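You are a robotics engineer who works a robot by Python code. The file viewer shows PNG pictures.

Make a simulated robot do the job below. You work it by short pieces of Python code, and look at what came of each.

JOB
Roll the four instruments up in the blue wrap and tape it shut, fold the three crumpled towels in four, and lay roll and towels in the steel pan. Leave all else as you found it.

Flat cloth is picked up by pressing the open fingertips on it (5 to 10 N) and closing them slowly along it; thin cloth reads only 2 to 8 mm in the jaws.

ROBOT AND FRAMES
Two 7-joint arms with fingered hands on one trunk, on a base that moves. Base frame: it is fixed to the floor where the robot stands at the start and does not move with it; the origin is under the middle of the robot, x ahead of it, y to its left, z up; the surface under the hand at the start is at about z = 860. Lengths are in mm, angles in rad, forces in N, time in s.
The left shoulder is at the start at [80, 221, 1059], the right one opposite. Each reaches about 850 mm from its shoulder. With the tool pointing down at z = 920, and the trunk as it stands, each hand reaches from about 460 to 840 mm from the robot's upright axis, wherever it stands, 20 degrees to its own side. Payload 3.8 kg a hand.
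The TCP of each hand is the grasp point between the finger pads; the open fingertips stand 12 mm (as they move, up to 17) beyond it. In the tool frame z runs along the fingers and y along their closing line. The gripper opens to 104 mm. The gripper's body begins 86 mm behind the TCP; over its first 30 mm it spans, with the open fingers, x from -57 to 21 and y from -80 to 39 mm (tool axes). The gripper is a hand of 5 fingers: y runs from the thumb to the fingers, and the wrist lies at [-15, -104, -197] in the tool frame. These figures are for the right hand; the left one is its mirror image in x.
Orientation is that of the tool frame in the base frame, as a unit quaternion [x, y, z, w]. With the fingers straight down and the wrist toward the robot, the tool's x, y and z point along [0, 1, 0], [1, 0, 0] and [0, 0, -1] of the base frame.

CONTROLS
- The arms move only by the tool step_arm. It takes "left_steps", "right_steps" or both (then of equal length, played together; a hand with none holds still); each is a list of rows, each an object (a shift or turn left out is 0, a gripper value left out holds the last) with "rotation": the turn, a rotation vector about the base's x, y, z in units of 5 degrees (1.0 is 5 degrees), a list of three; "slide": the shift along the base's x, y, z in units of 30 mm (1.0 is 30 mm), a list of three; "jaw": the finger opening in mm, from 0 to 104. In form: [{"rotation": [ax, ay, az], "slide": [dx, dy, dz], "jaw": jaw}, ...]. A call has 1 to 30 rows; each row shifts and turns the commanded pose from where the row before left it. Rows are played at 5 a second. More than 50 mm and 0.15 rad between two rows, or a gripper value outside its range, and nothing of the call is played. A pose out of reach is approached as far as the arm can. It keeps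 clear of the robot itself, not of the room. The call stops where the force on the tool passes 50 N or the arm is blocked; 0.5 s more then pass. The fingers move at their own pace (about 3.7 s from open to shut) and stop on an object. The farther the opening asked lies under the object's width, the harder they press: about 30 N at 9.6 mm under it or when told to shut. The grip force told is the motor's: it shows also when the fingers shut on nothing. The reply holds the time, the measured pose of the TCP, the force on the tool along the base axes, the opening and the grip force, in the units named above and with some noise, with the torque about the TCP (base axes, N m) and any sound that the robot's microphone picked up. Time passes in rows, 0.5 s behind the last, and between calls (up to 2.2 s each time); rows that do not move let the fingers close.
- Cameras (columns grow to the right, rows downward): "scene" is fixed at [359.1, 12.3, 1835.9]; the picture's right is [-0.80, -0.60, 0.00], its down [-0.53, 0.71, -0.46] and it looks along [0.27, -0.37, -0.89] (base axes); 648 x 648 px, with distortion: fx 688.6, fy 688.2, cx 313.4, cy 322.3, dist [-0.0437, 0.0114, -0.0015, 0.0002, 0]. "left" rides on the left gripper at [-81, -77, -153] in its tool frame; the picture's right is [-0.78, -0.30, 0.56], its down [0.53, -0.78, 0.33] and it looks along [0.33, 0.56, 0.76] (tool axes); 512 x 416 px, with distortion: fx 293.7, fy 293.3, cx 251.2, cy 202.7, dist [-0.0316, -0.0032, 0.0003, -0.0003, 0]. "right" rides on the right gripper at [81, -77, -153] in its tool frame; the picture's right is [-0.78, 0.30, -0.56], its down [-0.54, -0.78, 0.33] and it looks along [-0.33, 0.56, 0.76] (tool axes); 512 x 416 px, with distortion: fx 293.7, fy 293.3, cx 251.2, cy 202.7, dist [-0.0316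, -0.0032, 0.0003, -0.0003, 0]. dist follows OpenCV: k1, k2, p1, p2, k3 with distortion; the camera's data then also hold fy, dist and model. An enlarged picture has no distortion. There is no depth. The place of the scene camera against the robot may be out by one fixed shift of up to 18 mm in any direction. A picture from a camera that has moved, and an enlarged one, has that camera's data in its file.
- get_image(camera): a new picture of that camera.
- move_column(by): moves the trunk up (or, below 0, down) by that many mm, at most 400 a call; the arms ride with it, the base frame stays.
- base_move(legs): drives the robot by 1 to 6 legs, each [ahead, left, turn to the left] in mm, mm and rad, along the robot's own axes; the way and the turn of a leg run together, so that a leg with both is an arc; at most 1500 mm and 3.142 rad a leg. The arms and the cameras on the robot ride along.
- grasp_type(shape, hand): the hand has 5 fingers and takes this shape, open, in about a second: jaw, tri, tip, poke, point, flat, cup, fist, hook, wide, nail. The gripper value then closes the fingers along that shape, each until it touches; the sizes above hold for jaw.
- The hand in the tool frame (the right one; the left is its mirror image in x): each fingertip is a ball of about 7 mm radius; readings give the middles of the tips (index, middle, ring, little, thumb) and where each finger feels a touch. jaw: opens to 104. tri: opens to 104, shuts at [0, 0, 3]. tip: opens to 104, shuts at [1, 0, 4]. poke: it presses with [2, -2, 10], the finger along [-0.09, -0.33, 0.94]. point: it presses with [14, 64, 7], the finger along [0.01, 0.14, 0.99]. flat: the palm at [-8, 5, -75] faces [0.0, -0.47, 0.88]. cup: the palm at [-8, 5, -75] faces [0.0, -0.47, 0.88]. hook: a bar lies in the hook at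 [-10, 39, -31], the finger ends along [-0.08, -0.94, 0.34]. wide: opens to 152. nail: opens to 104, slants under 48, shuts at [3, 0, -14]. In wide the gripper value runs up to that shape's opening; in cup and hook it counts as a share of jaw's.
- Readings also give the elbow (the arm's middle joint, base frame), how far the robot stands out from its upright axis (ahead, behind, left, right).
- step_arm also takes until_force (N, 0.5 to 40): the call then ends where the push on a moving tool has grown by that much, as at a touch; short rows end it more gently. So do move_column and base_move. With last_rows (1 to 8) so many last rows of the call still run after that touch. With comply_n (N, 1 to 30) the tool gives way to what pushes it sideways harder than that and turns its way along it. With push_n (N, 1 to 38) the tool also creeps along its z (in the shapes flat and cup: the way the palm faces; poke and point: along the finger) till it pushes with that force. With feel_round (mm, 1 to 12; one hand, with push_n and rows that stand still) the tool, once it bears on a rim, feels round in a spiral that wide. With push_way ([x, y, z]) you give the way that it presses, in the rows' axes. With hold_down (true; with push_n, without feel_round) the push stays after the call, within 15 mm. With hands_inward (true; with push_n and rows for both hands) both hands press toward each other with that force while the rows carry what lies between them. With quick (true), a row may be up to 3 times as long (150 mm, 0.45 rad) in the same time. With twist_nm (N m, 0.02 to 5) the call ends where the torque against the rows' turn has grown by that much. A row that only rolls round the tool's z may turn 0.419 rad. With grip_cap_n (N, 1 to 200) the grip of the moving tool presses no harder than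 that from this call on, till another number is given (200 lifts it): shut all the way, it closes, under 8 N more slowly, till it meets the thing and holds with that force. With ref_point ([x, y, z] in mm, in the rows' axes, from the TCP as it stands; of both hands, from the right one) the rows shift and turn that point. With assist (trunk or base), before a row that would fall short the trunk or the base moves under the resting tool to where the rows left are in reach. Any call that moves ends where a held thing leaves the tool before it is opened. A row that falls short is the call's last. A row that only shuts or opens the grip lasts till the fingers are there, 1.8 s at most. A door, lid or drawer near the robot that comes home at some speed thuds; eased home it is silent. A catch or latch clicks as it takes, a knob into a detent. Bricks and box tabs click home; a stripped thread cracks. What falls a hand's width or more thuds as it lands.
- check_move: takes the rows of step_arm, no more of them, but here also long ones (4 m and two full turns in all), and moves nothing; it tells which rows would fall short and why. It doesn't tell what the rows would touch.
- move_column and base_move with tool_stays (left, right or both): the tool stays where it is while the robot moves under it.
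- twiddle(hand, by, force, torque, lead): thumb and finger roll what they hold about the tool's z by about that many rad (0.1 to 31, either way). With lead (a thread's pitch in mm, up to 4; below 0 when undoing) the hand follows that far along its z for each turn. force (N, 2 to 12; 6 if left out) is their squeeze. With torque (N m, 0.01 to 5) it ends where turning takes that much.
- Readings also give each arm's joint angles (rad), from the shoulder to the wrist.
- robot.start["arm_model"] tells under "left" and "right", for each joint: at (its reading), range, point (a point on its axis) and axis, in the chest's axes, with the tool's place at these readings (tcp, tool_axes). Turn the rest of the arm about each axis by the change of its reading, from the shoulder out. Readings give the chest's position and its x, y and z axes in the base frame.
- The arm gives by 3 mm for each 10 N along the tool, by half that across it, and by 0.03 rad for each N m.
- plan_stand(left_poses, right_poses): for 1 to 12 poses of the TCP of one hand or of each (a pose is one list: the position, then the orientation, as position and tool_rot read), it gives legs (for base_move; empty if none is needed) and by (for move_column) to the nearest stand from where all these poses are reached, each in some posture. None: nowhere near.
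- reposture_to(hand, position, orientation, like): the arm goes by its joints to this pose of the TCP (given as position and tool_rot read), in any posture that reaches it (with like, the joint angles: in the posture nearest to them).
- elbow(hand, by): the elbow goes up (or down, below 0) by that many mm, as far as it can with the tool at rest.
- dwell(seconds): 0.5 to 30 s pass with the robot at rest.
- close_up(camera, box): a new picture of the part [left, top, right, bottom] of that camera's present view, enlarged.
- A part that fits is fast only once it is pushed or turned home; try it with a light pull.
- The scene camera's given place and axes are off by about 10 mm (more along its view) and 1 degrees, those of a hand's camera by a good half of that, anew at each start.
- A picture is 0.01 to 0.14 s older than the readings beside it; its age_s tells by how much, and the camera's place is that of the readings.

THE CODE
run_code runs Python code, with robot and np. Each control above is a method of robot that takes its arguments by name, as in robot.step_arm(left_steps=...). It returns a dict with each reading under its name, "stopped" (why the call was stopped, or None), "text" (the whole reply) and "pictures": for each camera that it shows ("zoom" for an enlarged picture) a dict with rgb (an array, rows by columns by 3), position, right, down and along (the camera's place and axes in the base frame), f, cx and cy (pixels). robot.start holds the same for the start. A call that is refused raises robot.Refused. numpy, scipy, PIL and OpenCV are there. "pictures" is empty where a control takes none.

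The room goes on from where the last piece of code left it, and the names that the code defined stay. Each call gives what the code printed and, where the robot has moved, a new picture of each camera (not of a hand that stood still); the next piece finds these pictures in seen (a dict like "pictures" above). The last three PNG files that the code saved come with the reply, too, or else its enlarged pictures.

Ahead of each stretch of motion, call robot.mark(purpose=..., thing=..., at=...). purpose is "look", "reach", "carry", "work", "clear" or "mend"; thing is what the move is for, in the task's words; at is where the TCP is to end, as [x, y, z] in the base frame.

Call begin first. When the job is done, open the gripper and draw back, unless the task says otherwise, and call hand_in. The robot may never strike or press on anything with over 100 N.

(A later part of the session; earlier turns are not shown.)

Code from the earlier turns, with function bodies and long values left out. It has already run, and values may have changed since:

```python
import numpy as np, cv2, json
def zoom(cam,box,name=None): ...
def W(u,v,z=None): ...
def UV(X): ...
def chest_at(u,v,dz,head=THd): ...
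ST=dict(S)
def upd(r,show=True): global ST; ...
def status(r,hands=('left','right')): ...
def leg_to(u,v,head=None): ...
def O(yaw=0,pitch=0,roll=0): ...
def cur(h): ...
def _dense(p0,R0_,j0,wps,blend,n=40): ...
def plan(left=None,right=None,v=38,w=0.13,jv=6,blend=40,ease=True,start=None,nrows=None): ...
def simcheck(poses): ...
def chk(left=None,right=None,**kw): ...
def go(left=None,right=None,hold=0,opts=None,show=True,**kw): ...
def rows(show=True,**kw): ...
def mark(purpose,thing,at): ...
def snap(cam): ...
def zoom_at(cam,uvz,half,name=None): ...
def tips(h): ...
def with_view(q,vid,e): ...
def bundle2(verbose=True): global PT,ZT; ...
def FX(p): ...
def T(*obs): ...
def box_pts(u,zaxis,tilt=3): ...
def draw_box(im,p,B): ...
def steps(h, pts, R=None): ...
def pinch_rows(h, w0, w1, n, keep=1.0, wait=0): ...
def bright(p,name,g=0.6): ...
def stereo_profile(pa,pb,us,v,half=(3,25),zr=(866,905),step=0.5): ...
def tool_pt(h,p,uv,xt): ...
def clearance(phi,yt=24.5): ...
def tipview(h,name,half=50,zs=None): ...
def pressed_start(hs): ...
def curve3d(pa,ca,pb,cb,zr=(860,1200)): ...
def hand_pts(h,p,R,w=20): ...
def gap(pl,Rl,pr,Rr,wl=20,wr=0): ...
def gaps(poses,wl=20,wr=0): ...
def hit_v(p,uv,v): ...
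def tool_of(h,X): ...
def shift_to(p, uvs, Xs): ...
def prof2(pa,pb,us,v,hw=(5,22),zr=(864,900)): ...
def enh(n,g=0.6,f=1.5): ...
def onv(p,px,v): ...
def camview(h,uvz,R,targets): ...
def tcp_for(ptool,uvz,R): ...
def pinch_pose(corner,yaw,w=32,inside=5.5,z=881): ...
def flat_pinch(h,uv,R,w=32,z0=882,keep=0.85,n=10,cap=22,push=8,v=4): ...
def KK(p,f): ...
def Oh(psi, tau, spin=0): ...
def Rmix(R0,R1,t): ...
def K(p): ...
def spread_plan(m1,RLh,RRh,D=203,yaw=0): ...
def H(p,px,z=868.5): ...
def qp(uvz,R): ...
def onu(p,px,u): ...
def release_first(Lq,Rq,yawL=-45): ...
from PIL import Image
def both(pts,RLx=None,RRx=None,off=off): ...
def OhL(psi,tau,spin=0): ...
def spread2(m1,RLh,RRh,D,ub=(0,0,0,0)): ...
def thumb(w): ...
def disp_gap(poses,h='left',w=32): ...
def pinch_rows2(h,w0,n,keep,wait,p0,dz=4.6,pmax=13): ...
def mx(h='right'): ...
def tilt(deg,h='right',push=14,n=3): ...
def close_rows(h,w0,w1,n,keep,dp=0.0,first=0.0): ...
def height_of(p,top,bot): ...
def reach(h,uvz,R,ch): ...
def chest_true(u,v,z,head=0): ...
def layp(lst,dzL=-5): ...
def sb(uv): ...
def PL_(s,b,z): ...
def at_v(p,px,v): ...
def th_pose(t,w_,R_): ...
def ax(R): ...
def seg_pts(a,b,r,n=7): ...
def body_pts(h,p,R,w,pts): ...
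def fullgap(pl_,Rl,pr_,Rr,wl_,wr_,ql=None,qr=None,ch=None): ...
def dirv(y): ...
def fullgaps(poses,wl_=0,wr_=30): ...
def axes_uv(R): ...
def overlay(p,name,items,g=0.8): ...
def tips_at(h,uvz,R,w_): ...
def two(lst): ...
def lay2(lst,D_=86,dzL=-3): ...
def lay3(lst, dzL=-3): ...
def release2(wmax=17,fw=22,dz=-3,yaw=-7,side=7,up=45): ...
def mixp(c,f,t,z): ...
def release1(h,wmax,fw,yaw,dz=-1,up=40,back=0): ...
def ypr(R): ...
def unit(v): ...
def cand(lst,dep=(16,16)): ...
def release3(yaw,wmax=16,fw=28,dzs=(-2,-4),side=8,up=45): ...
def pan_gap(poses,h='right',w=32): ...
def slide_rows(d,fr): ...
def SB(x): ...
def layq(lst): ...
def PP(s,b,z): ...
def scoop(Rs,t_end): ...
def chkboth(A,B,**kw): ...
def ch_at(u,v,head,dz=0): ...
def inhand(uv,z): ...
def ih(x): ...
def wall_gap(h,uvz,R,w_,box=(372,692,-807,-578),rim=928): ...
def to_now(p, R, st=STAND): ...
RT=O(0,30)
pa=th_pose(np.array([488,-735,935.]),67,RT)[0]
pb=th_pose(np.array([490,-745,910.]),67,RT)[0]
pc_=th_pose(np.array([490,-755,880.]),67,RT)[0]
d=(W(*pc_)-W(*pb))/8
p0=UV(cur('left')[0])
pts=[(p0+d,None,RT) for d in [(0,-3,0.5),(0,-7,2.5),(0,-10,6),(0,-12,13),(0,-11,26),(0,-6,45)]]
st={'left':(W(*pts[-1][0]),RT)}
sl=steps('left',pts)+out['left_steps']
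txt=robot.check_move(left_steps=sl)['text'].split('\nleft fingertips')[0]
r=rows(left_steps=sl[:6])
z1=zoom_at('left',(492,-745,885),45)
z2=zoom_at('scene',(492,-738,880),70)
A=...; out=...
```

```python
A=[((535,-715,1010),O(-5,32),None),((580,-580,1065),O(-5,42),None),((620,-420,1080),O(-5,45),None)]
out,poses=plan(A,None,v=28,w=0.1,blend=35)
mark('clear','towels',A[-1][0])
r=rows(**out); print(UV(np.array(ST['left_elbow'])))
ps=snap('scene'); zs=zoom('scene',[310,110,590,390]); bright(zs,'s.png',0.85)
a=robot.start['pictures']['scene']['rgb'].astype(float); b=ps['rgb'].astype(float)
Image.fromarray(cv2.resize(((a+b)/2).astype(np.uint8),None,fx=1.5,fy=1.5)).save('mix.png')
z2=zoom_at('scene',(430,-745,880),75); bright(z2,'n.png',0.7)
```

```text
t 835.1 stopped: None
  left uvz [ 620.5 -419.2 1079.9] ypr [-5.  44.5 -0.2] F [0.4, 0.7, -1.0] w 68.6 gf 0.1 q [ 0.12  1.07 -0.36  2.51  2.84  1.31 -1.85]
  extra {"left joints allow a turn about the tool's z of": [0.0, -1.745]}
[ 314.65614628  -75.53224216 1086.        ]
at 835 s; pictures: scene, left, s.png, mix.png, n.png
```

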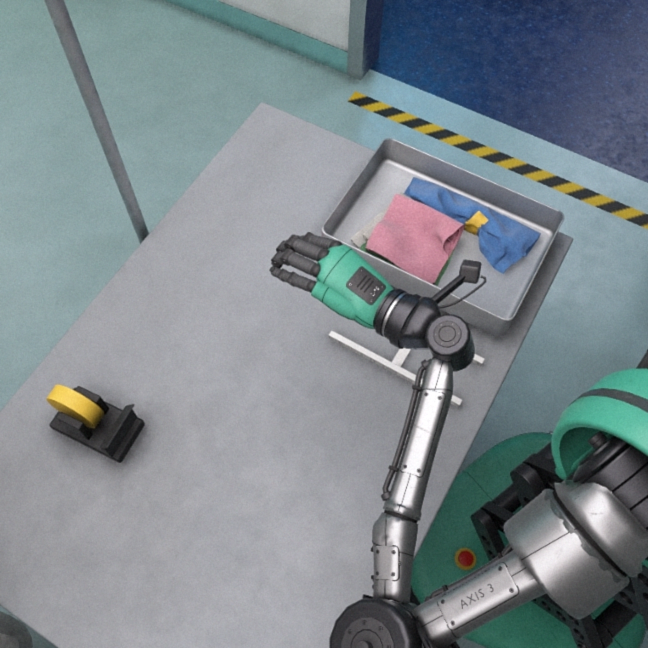

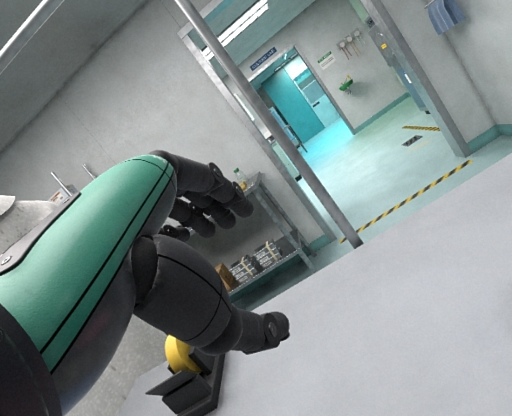

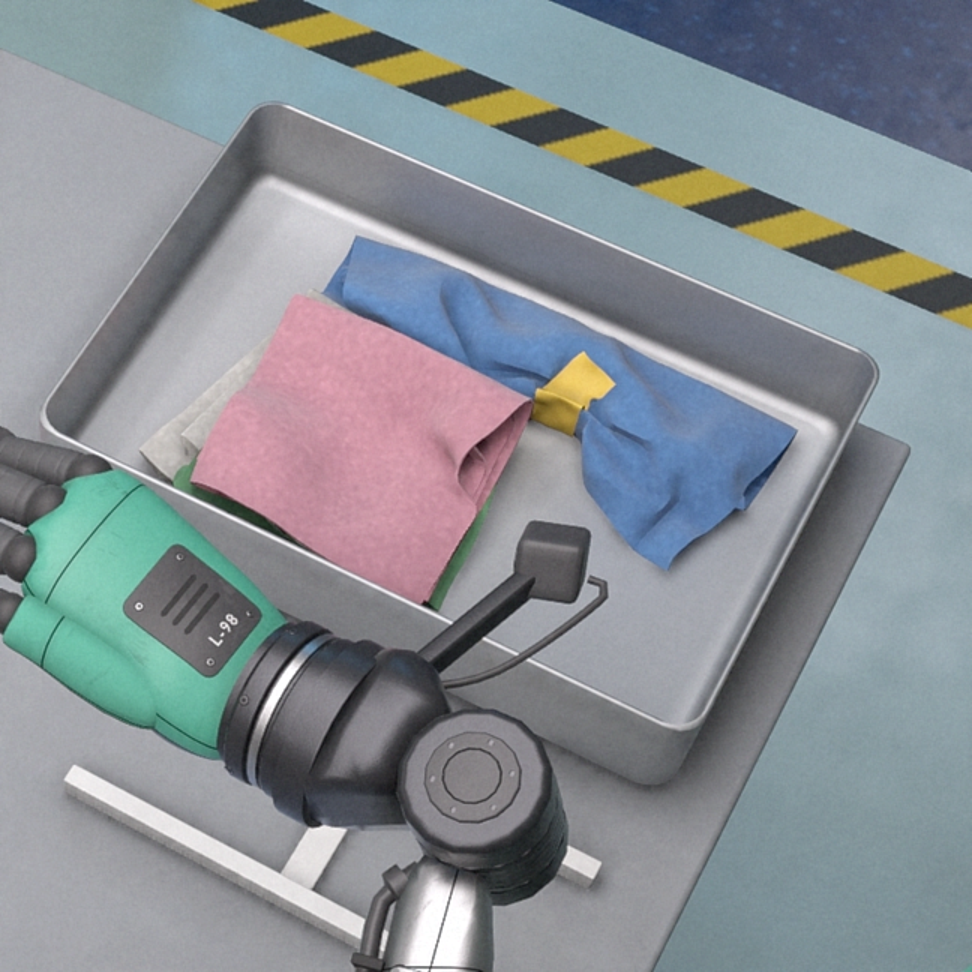

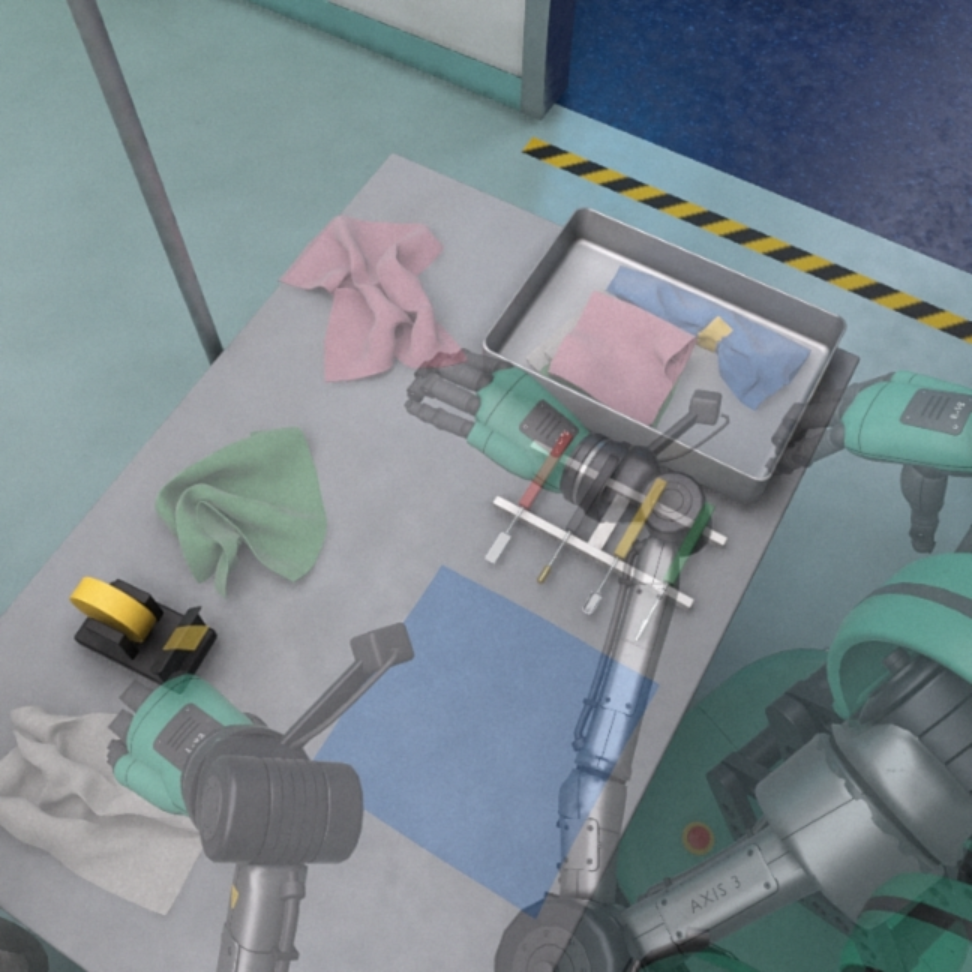

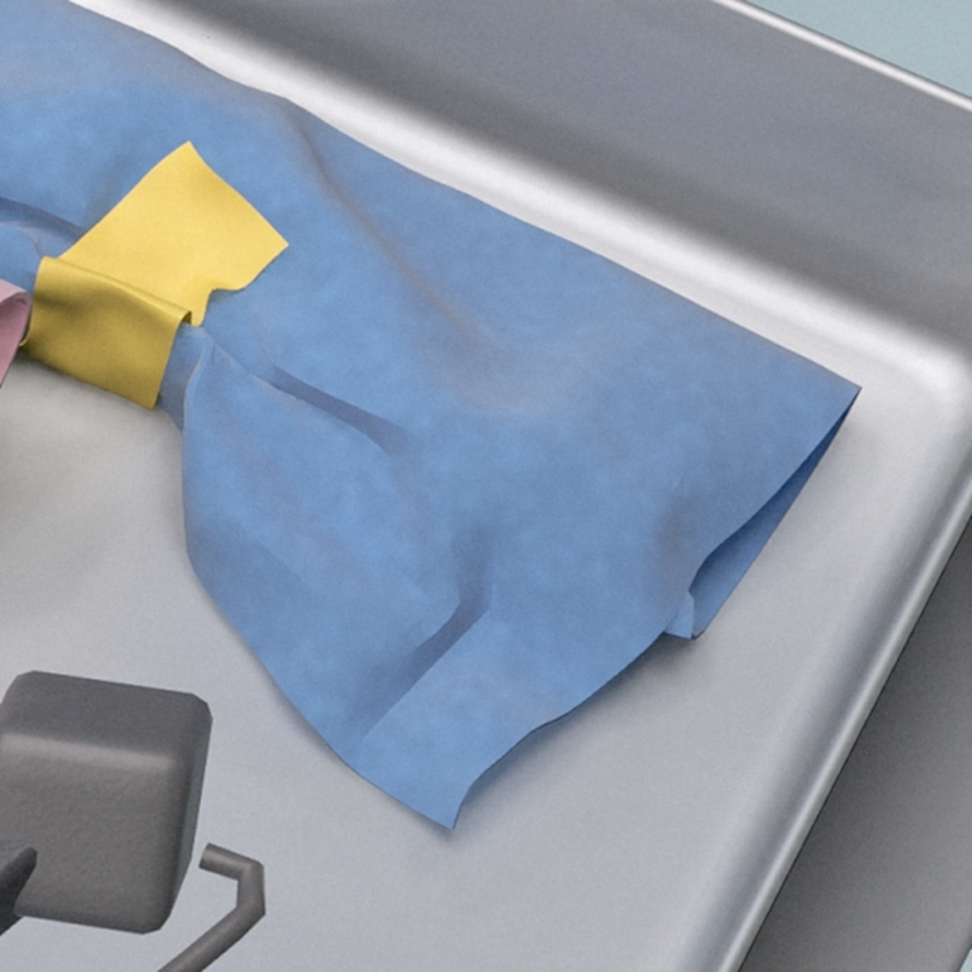

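Request:
hand_in()

```text
Handed in.
```

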